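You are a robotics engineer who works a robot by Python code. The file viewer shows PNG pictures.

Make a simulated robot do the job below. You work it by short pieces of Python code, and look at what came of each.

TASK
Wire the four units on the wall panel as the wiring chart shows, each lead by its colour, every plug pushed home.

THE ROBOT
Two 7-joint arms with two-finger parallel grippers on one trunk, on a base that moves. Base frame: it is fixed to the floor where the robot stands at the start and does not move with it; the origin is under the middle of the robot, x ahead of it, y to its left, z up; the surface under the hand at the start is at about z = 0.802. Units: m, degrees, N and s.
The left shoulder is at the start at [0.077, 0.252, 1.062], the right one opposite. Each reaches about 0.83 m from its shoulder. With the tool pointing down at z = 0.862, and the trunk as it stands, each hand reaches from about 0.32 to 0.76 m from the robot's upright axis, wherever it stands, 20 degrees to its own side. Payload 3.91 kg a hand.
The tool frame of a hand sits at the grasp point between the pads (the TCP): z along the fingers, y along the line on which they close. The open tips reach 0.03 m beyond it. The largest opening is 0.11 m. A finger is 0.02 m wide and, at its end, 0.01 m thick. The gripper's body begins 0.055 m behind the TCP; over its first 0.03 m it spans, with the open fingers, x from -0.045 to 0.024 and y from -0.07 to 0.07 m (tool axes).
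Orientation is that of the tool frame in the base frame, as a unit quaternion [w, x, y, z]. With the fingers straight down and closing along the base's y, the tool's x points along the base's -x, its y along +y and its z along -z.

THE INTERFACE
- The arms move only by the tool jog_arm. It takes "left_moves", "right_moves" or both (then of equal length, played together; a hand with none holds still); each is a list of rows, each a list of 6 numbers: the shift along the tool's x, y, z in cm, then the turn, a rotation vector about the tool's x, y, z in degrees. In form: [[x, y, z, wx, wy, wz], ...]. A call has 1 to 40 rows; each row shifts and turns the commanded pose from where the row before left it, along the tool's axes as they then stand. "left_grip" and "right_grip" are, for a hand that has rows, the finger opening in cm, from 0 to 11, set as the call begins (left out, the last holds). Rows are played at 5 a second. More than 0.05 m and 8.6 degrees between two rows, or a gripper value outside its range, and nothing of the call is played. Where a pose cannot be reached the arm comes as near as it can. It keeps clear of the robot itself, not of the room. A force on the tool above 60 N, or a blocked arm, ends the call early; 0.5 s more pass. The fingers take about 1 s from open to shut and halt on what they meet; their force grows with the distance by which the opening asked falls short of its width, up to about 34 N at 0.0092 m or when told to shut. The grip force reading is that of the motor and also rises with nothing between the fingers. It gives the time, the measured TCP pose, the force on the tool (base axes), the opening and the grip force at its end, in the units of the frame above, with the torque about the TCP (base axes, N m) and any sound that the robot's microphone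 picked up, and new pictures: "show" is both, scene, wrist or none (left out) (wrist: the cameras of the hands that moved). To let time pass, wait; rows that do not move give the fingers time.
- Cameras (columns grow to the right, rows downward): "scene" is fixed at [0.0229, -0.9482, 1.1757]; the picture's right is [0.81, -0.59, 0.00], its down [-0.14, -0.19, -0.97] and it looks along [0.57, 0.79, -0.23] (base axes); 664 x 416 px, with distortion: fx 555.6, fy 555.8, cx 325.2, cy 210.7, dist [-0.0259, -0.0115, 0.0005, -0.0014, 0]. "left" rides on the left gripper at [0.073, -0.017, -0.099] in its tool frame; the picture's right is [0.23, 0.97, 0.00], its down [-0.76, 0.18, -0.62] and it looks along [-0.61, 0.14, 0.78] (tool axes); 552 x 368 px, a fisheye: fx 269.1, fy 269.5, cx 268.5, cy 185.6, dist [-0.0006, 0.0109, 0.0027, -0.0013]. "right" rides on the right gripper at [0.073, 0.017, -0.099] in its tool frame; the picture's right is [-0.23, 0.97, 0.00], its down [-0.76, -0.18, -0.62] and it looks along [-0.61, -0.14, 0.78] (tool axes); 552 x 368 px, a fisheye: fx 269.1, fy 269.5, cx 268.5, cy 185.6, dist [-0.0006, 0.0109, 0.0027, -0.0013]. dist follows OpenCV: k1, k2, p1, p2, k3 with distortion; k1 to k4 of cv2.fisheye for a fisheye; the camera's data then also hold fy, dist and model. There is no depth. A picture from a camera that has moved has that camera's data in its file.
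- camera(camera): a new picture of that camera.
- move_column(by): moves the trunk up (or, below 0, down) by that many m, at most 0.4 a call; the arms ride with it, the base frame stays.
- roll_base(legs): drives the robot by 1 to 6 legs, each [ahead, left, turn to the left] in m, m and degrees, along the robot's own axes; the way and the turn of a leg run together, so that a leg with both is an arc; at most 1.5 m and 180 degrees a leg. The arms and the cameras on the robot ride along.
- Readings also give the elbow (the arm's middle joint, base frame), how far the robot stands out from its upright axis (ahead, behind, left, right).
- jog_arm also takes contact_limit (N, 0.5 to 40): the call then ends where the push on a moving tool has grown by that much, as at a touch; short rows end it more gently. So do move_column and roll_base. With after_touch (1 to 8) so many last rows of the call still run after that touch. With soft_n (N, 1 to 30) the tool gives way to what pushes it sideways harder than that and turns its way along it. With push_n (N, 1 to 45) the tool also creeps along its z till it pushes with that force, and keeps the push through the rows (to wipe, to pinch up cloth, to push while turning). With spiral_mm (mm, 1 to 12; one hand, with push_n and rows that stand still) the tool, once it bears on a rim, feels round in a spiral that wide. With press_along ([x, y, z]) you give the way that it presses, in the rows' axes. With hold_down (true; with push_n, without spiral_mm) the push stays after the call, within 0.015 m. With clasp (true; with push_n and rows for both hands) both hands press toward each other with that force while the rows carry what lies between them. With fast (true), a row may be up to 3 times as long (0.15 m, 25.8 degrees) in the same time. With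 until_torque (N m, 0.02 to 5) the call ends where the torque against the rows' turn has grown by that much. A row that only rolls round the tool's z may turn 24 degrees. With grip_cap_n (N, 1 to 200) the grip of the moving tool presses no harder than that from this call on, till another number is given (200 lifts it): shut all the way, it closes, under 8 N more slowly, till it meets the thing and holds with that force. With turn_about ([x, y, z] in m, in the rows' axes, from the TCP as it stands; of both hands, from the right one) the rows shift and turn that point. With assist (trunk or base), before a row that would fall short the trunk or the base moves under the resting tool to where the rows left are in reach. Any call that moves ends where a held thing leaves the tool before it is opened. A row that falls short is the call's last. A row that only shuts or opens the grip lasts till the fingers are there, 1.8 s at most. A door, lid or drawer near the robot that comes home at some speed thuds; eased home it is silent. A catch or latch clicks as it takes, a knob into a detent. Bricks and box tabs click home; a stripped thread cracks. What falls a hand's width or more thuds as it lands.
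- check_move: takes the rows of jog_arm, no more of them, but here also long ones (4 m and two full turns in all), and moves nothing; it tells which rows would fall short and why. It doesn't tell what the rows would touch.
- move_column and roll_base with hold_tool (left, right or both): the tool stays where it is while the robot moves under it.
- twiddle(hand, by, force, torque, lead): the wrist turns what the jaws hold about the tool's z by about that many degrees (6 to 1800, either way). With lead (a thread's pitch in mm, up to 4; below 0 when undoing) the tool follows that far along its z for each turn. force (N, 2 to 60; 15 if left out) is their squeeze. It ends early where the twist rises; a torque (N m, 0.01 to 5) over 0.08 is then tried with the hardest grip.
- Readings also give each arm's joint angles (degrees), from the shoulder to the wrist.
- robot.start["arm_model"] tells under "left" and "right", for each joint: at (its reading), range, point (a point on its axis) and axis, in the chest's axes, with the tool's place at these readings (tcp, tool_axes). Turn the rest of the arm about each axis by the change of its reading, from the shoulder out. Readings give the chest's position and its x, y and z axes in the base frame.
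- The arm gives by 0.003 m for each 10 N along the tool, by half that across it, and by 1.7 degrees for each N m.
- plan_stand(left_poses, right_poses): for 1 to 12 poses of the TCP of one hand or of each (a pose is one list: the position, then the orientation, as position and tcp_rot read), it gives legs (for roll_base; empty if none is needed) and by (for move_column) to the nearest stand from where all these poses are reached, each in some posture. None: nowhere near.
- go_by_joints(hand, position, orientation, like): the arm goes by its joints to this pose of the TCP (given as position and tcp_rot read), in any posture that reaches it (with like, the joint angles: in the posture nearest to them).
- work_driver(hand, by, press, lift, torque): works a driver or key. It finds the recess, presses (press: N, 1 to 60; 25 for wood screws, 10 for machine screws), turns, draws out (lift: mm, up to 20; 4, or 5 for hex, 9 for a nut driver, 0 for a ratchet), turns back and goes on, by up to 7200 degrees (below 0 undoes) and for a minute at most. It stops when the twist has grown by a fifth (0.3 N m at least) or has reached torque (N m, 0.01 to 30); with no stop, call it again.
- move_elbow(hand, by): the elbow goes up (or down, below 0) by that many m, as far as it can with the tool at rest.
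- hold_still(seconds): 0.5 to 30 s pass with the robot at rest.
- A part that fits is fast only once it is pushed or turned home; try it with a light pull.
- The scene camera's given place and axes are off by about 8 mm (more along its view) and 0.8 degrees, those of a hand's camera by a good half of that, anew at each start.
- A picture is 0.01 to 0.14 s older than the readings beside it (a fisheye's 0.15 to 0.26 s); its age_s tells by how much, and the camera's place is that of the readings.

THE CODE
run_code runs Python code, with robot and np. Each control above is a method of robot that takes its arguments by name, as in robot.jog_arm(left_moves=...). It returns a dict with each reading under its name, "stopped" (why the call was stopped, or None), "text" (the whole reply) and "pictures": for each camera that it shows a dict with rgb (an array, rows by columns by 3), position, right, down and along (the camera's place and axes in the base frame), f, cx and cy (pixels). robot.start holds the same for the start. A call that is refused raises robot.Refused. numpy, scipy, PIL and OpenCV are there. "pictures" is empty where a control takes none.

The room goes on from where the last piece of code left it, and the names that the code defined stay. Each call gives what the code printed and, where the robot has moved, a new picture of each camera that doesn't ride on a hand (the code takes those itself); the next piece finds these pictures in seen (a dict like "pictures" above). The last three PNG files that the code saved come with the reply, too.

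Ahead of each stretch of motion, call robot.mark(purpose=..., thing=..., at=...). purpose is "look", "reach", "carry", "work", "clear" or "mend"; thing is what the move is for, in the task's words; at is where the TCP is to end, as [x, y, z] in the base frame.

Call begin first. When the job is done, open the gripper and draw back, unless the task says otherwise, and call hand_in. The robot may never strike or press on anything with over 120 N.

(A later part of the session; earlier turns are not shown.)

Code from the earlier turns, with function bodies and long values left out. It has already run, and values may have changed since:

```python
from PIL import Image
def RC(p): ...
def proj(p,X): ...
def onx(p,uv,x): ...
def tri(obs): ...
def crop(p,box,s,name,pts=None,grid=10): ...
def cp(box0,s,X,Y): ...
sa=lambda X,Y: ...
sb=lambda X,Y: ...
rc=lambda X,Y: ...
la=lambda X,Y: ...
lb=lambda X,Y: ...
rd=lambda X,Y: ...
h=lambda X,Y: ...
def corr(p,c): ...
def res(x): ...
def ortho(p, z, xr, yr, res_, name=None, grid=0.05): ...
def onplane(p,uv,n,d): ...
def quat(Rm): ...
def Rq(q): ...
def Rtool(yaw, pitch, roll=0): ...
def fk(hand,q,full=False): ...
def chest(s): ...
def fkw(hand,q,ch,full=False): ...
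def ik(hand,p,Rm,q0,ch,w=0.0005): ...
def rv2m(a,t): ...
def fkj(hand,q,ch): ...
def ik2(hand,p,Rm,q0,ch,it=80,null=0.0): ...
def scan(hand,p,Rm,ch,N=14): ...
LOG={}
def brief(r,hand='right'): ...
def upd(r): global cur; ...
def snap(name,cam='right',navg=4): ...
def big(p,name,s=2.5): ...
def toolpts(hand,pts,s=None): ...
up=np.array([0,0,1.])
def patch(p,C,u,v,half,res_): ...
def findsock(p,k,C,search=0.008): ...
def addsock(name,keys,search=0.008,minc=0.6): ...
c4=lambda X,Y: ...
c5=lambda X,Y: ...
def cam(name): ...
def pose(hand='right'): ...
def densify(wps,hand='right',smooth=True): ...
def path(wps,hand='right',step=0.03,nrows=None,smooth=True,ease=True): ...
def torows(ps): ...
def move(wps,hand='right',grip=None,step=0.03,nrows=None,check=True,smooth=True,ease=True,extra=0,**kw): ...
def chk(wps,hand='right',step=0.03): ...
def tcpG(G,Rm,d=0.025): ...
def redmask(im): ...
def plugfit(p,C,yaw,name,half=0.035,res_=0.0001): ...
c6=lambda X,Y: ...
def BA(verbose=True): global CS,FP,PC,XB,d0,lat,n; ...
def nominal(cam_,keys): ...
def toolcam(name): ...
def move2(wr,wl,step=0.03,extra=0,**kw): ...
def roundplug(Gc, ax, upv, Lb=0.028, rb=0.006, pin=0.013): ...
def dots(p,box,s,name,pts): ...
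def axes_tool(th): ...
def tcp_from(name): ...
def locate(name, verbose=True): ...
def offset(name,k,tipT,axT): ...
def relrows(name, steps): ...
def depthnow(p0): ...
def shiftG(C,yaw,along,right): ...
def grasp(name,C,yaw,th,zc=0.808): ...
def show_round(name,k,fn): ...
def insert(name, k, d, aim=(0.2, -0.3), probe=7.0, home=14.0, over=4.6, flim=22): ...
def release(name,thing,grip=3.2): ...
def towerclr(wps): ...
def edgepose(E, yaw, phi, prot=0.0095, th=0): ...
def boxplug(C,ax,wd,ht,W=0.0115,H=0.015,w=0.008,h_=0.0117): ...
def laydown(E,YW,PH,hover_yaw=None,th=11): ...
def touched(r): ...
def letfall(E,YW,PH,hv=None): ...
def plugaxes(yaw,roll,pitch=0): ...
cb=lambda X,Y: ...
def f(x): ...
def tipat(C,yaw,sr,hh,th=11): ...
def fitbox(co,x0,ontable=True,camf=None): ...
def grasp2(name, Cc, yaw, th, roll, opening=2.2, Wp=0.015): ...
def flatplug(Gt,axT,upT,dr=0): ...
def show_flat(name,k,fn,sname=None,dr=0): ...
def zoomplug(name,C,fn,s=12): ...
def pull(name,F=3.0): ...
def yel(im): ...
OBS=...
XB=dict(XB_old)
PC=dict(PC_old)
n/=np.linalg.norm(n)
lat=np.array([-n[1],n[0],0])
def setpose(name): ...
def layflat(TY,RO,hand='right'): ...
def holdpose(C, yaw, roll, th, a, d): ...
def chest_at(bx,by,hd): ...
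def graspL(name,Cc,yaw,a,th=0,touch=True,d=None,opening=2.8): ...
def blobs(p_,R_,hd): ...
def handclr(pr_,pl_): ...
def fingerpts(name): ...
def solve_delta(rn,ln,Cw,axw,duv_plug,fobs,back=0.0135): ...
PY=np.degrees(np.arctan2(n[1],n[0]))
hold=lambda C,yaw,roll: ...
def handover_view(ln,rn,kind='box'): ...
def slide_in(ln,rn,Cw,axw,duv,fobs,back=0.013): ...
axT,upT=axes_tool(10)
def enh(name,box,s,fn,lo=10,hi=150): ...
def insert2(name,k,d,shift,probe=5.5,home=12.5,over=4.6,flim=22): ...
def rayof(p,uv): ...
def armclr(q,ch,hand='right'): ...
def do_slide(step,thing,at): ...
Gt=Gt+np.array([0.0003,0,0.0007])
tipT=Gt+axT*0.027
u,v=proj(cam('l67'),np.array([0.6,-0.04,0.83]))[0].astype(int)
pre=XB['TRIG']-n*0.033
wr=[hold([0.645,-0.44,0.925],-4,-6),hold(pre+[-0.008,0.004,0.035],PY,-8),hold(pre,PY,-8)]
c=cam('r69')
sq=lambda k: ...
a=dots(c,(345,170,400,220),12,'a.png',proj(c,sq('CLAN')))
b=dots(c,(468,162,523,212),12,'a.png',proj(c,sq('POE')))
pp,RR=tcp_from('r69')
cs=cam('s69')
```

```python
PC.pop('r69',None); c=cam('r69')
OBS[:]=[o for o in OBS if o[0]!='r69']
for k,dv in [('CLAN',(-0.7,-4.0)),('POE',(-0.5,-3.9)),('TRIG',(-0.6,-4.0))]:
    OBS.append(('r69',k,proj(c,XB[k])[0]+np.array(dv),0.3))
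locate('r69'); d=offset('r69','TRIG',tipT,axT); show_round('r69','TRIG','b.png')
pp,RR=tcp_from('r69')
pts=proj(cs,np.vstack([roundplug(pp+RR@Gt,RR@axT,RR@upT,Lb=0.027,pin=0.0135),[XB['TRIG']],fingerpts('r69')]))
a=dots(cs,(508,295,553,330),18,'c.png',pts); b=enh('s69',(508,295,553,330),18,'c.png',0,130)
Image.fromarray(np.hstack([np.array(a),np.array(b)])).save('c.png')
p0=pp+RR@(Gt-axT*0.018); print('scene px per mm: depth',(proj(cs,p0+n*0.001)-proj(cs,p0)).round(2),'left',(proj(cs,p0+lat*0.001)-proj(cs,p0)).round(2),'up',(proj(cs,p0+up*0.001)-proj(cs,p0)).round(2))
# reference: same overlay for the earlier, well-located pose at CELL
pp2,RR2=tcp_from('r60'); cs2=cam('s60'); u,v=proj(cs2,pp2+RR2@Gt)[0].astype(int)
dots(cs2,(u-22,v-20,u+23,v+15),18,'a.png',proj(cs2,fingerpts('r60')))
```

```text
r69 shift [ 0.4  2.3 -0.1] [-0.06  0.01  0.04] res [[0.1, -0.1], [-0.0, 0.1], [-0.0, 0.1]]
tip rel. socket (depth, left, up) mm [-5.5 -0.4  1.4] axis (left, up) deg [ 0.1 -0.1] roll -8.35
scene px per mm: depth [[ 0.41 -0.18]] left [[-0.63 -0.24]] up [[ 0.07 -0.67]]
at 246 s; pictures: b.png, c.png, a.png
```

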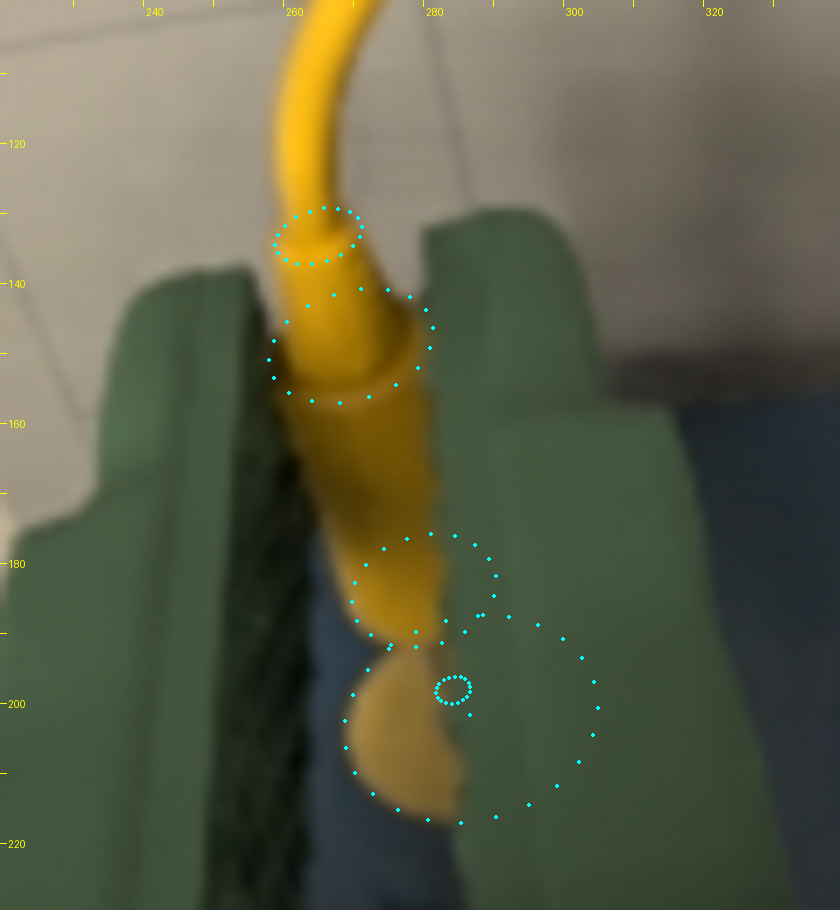

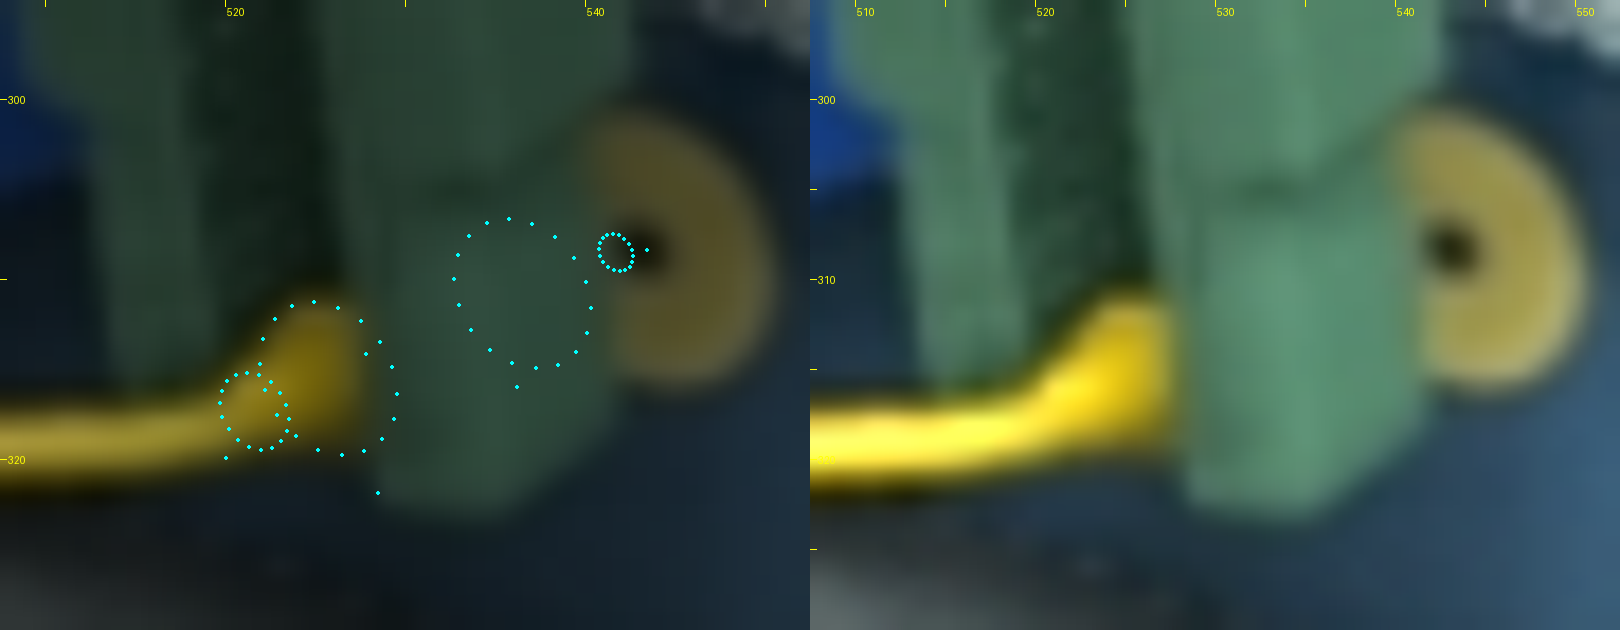

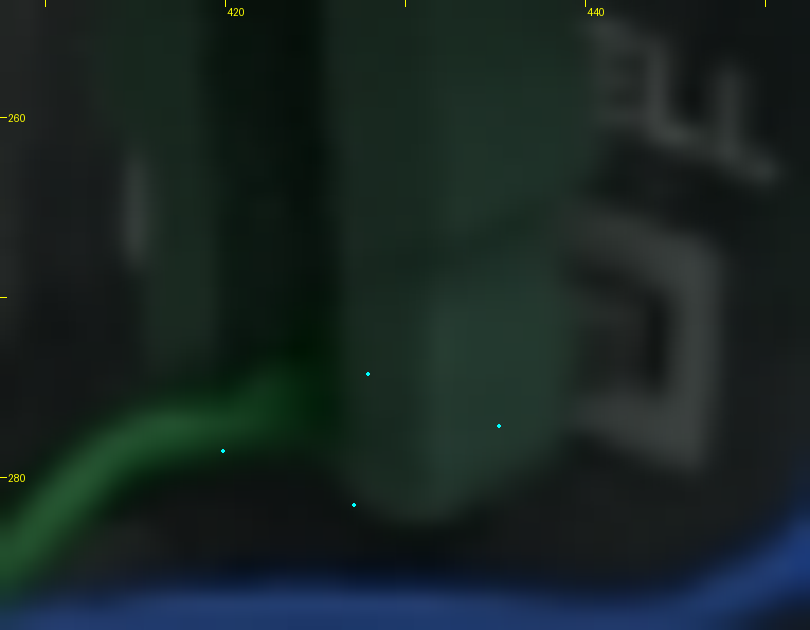

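```python
r=insert('r69','TRIG',d,aim=(0.1,-0.2))
if r and 'heard' in r['text']:
    pull('r69')
snap('r70','right',8); snap('s70','scene',8)
c=cam('r70')
a=dots(c,(350,145,410,205),11,'a.png',proj(c,sq('CLAN'))); b=dots(c,(485,140,545,200),11,'a.png',proj(c,sq('POE')))
Image.fromarray(np.hstack([np.array(a),np.array(b)])).save('a.png')
print(proj(c,sq('CLAN')).round(1),proj(c,sq('POE')).round(1))
offset('r70','TRIG',tipT,axT); show_round('r70','TRIG','b.png'); crop(LOG['s70'],(260,190,600,350),4,'c.png')
```

```text
stopped None t 248.1 pos [0.6751, -0.5239, 0.8747] F [-2.3, -0.3, 2.7] T [-0.06, -0.03, -0.08] w 0.0112 gf 34.3 q [130.8, 43.8, -112.3, 45.0, 98.1, -72.7, -2.7] elbow [0.3333, -0.462, 1.0913] chest [0.0603, -0.0003, 1.0733]
  > right joints allow a turn about the tool's z of: [170.0, -170.0]
[13.4 -0.9 -1.1] expected 12.483211881771384
stopped None t 250.1 pos [0.6809, -0.5225, 0.875] F [-13.7, 0.0, 2.5] T [0.01, 0.2, -0.06] w 0.0112 gf 33.6 q [129.3, 40.9, -111.3, 39.1, 99.0, -73.5, -5.4] elbow [0.3467, -0.4491, 1.087] chest [0.0575, -0.0001, 1.0734]
  > right joints allow a turn about the tool's z of: [180.0, -160.0]
  > heard: snap
[19.2  0.2 -0.8] expected 19.483211881771382
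stopped None t 251.6 pos [0.6812, -0.5225, 0.8753] F [5.2, -1.4, 1.7] T [-0.02, -0.16, -0.03] w 0.0112 gf 33.9 q [130.1, 42.9, -111.4, 43.0, 98.0, -72.1, -3.3] elbow [0.34, -0.4613, 1.0882] chest [0.0591, 0.0003, 1.0733]
  > right joints allow a turn about the tool's z of: [170.0, -160.0]
[[350.6 165.6]
 [354.6 195.9]
 [387.3 163. ]
 [394.7 193.1]] [[482.4 157.2]
 [496.2 184.7]
 [508.5 155.8]
 [523.2 182.2]]
tip rel. socket (depth, left, up) mm [12.6  0.1 -0.2] axis (left, up) deg [-0.17  0.72] roll -8.28
at 252 s; pictures: scene, a.png, b.png, c.png
```

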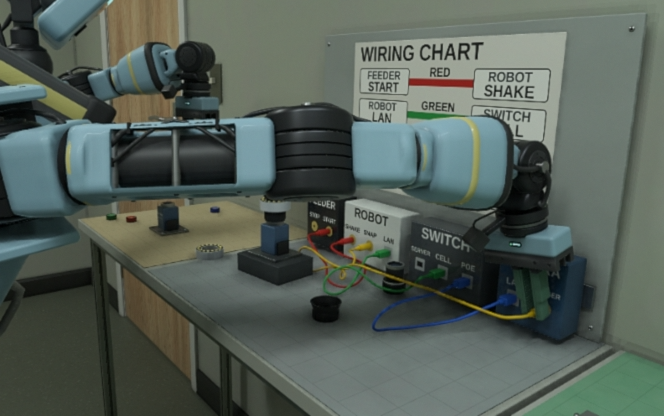

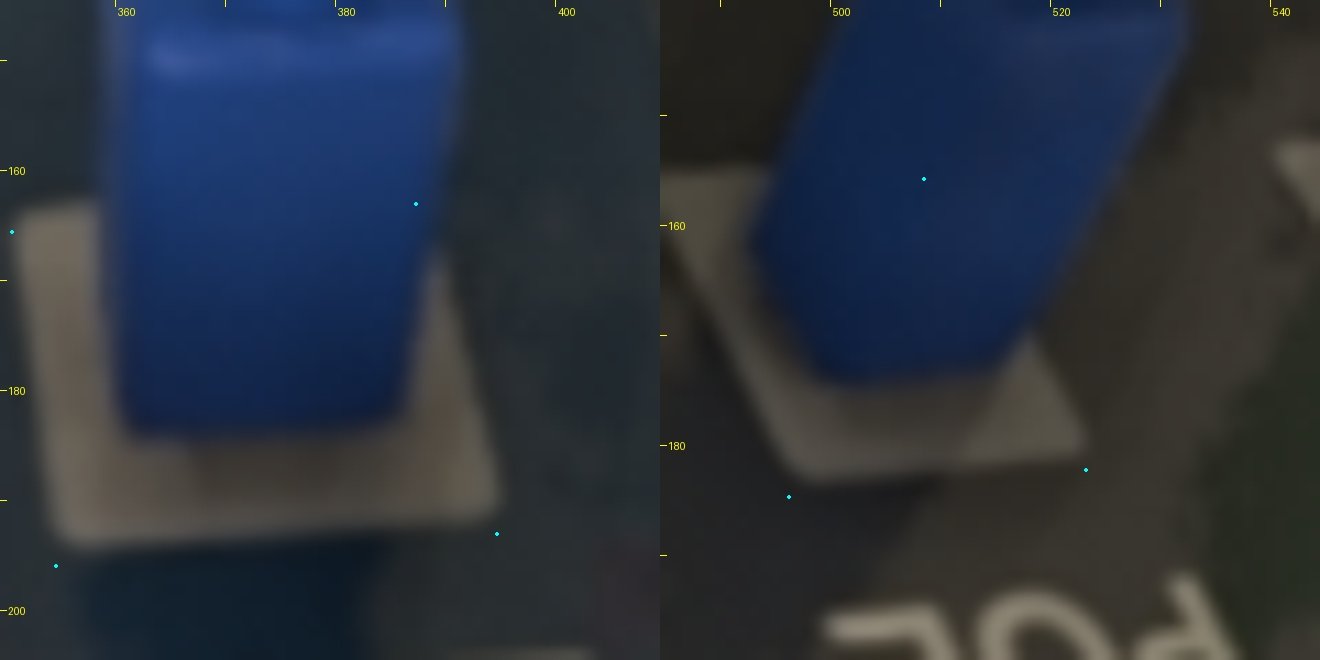

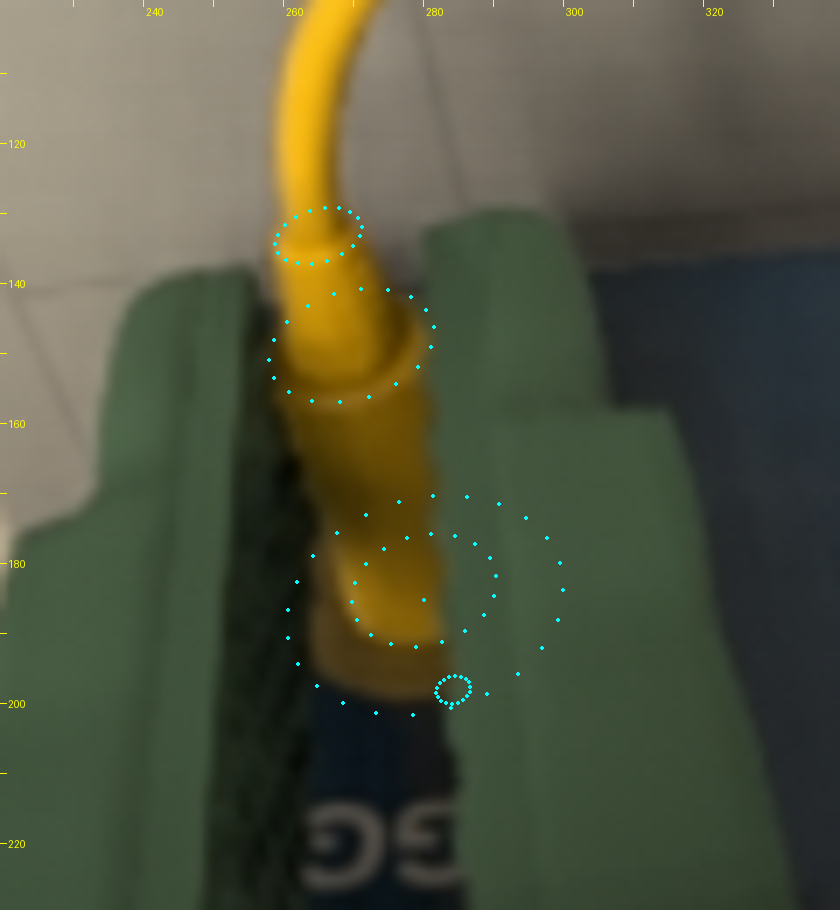

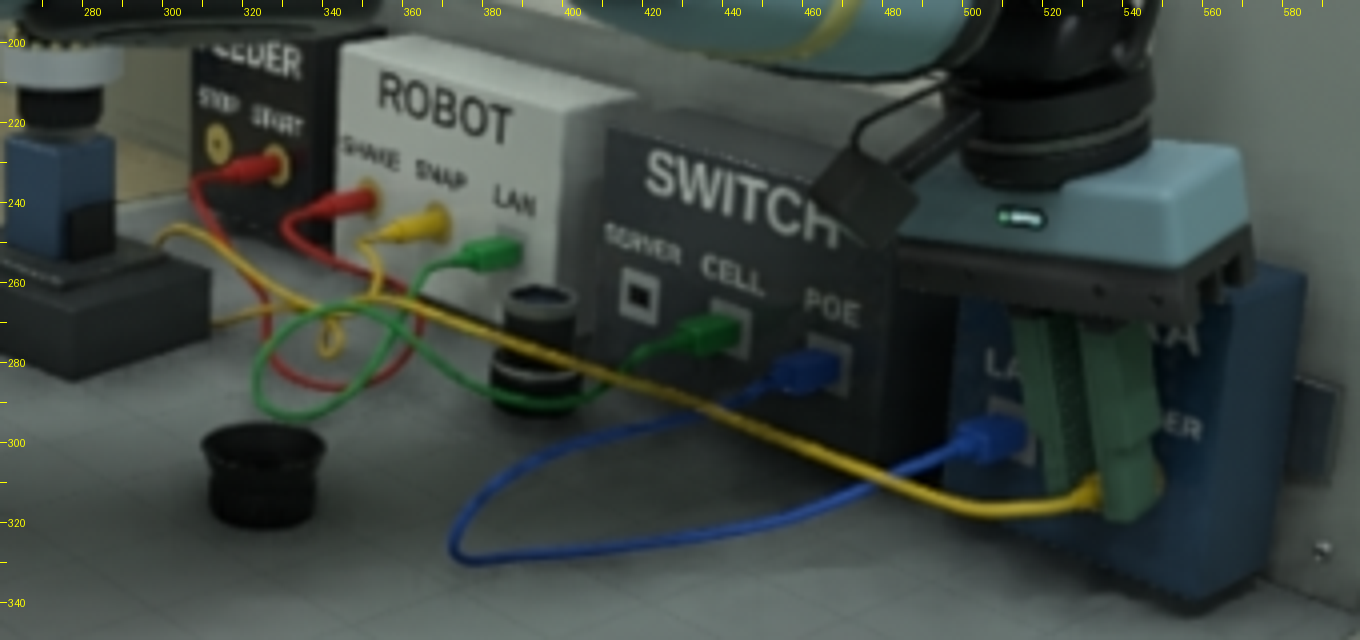

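```python
release('r70','yellow plug in CAMERA TRIGGER',grip=2.8)
pr,Rr=pose()
wr=[(pr-Rr[:,2]*0.04,Rr),(np.array([0.63,-0.47,0.97]),Rtool(2,12,-4)),(np.array([0.55,-0.36,1.03]),Rtool(2,18,0))]
towerclr(wr)
robot.mark(purpose='clear',thing='wired panel',at=[0.55,-0.36,1.03])
r=move(wr,'right',step=0.028,extra=2)
snap('r71','right',10); snap('s71','scene',12); snap('l71','left',6)
big(LOG['r71'],'a.png',2.5); crop(LOG['s71'],(260,170,600,350),4.5,'b.png'); 
print(list(LOG.keys())[:8])
```

```text
stopped None t 252.1 pos [0.6787, -0.5227, 0.8736] F [0.6, -0.6, -0.1] T [0.0, -0.01, 0.0] w 0.0281 gf 0.0 q [129.8, 42.4, -111.4, 42.3, 98.1, -72.6, -3.7] elbow [0.3423, -0.455, 1.0827] chest [0.0602, 0.0001, 1.0724]
  > right joints allow a turn about the tool's z of: [170.0, -160.0]
tower clearance 0.221
stopped None t 255.0 pos [0.5505, -0.3609, 1.0316] F [-0.4, -0.9, 0.1] T [-0.01, 0.0, 0.0] w 0.0281 gf 0.0 q [153.4, 61.5, -104.3, 100.8, 96.1, -85.7, 36.4] elbow [0.2401, -0.5299, 1.1482] chest [0.0596, 0.0008, 1.0707]
  > right joints allow a turn about the tool's z of: [130.0, -200.0]
err mm [ 0.5 -0.9  1.6] deg [ 0.02 -0.08  0.09]
['r0', 'l0', 's0', 'r1', 's1', 'r2', 'r2b', 'r3']
at 255 s; pictures: scene, a.png, b.png
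```

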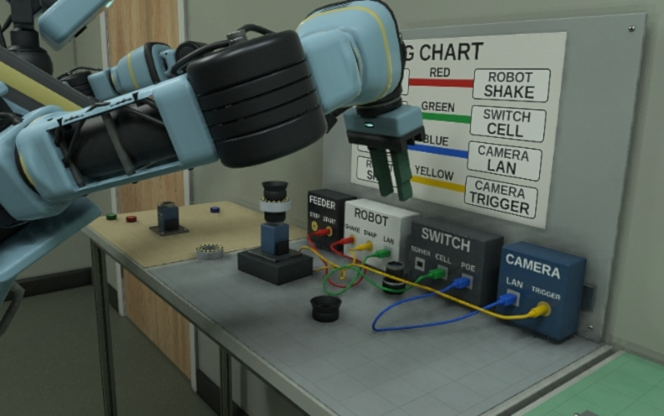

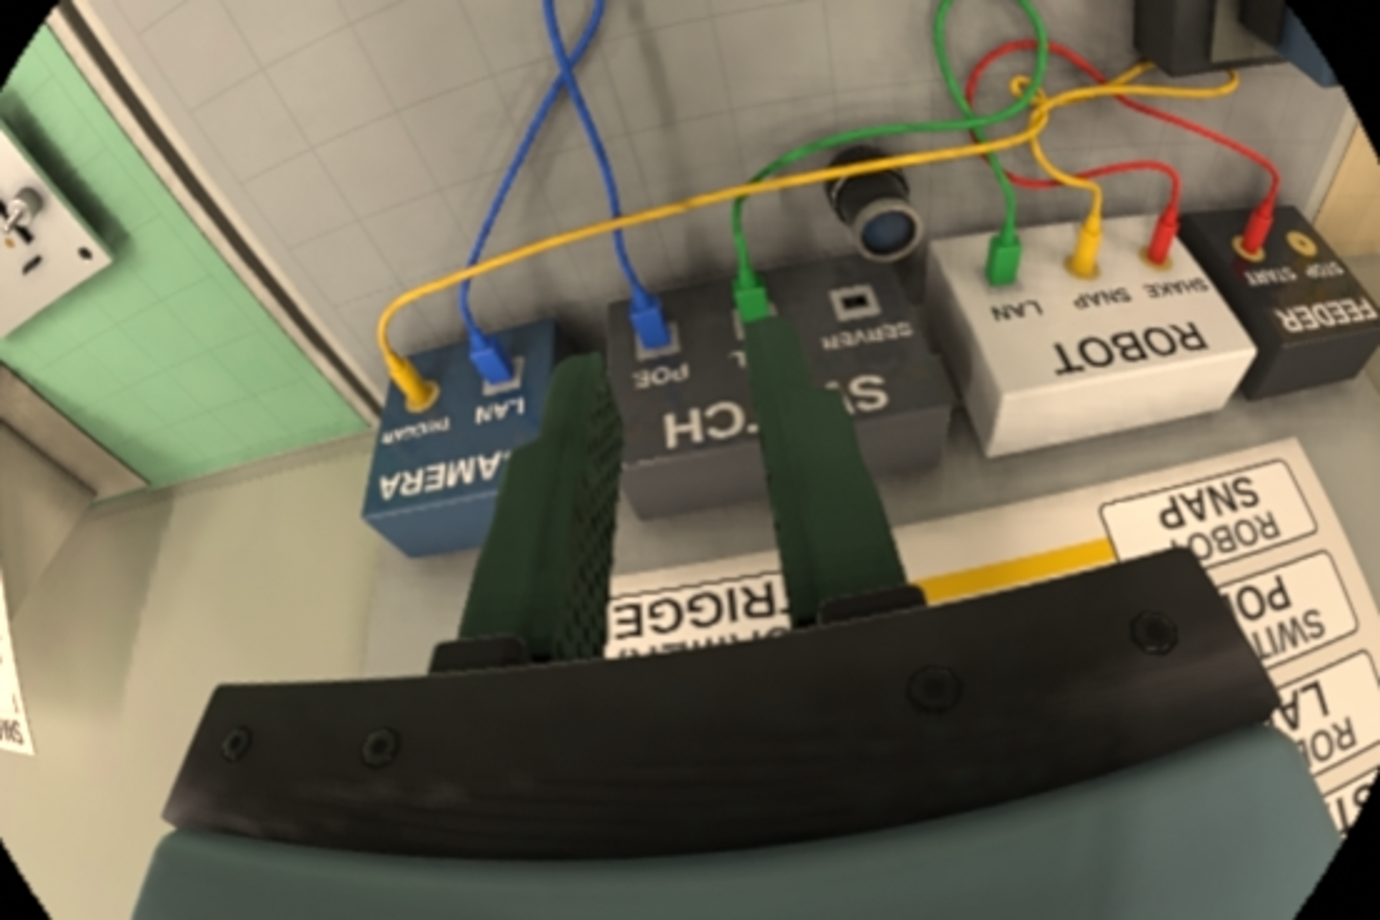

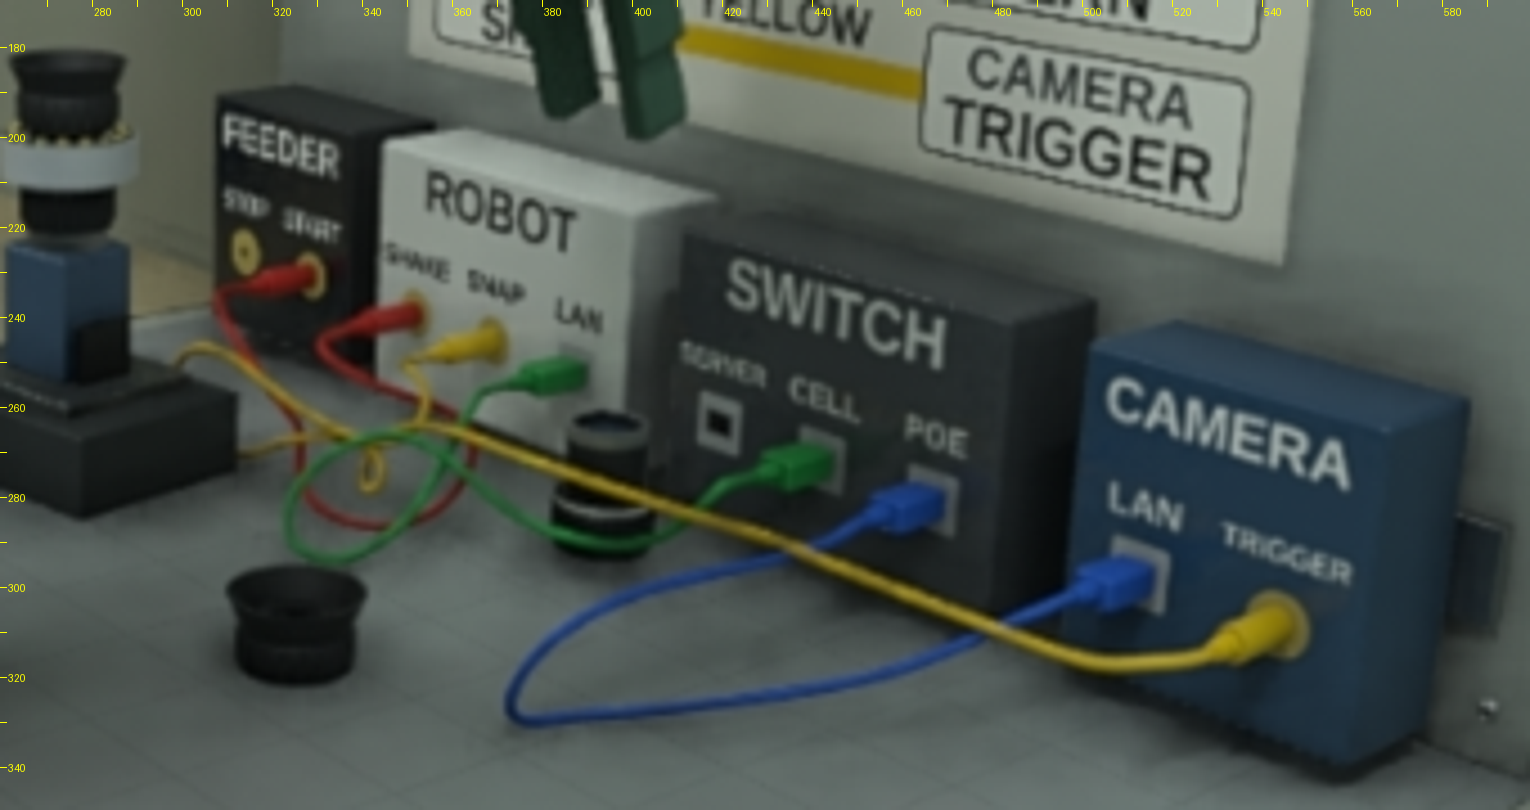

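```python
cs=cam('s71'); pts=[]
for k in ['START','SHAKE','SNAP','TRIG']: pts.append(roundplug(XB[k]-n*0.0135,n,up,Lb=0.027,pin=0.0135)[:54:2])
for k in ['RLAN','CELL','POE','CLAN']: pts.append(np.array([XB[k]-n*a+lat*b+up*c_ for a in(0,0.026) for b in(-.0075,.0075) for c_ in(-.006,.006)]))
pts=proj(cs,np.vstack(pts))
a=dots(cs,(300,215,400,265),14,'a.png',pts); b=crop(LOG['s61'],(300,215,400,265),14,'a.png')
Image.fromarray(np.vstack([np.array(a),np.array(b)])).save('a.png')
dots(cs,(415,255,555,325),10,'b.png',pts)
a=crop(LOG['s0'],(90,170,430,340),3.5,'c.png'); b=crop(LOG['s71'],(90,170,430,340),3.5,'c.png')
Image.fromarray(np.vstack([np.array(a),np.array(b)])).save('c.png')
```

```text
at 255 s; pictures: a.png, b.png, c.png
```

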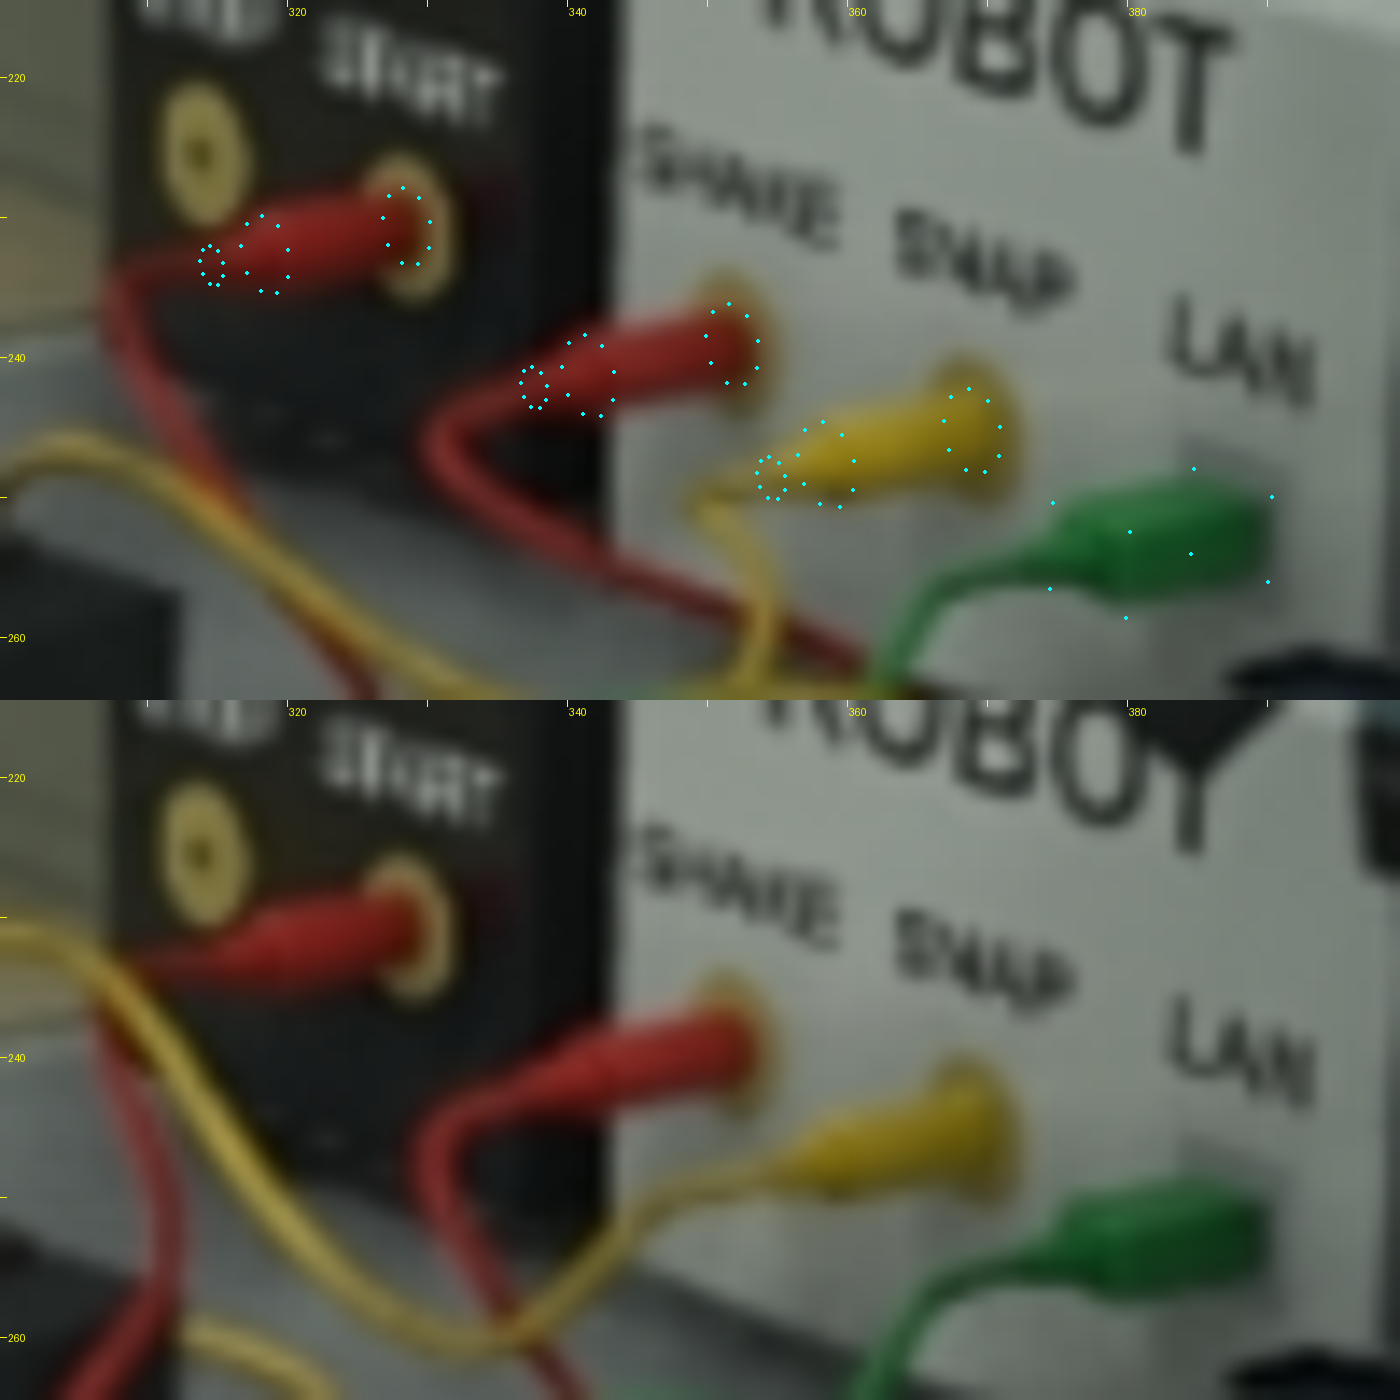

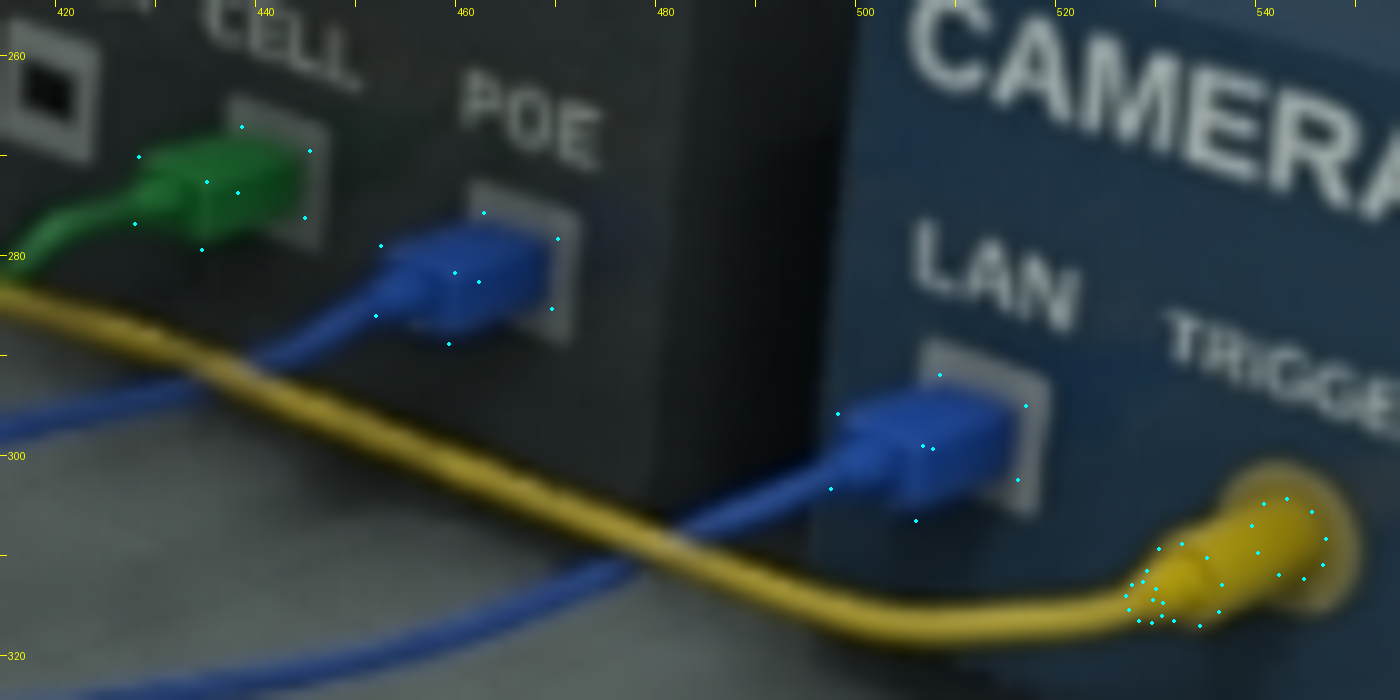

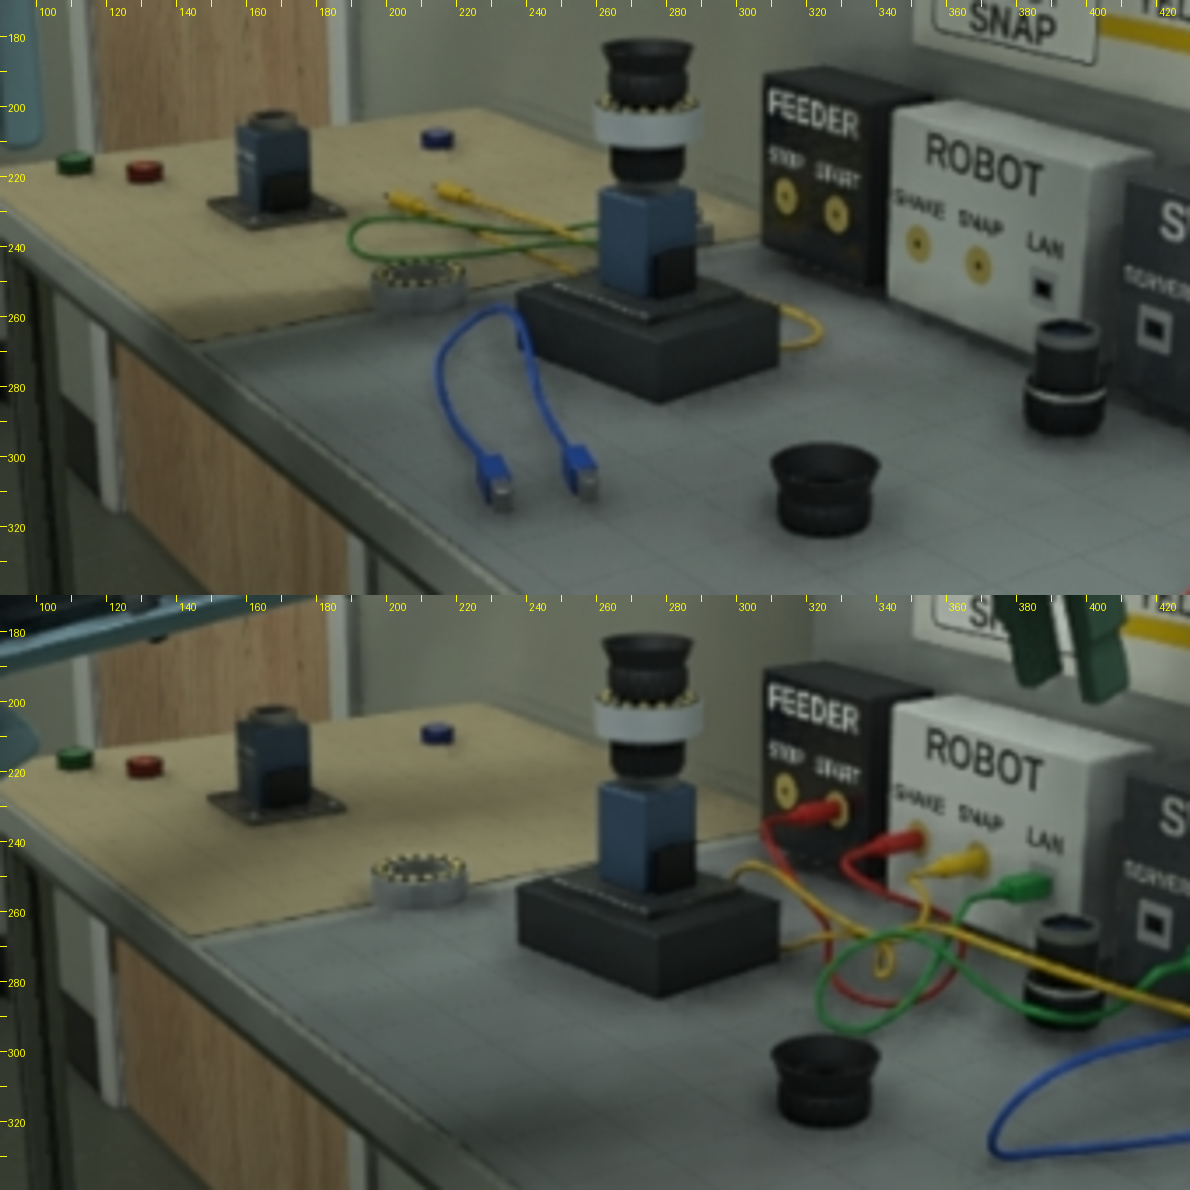

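Request:
hand_in()

```text
Handed in.
```

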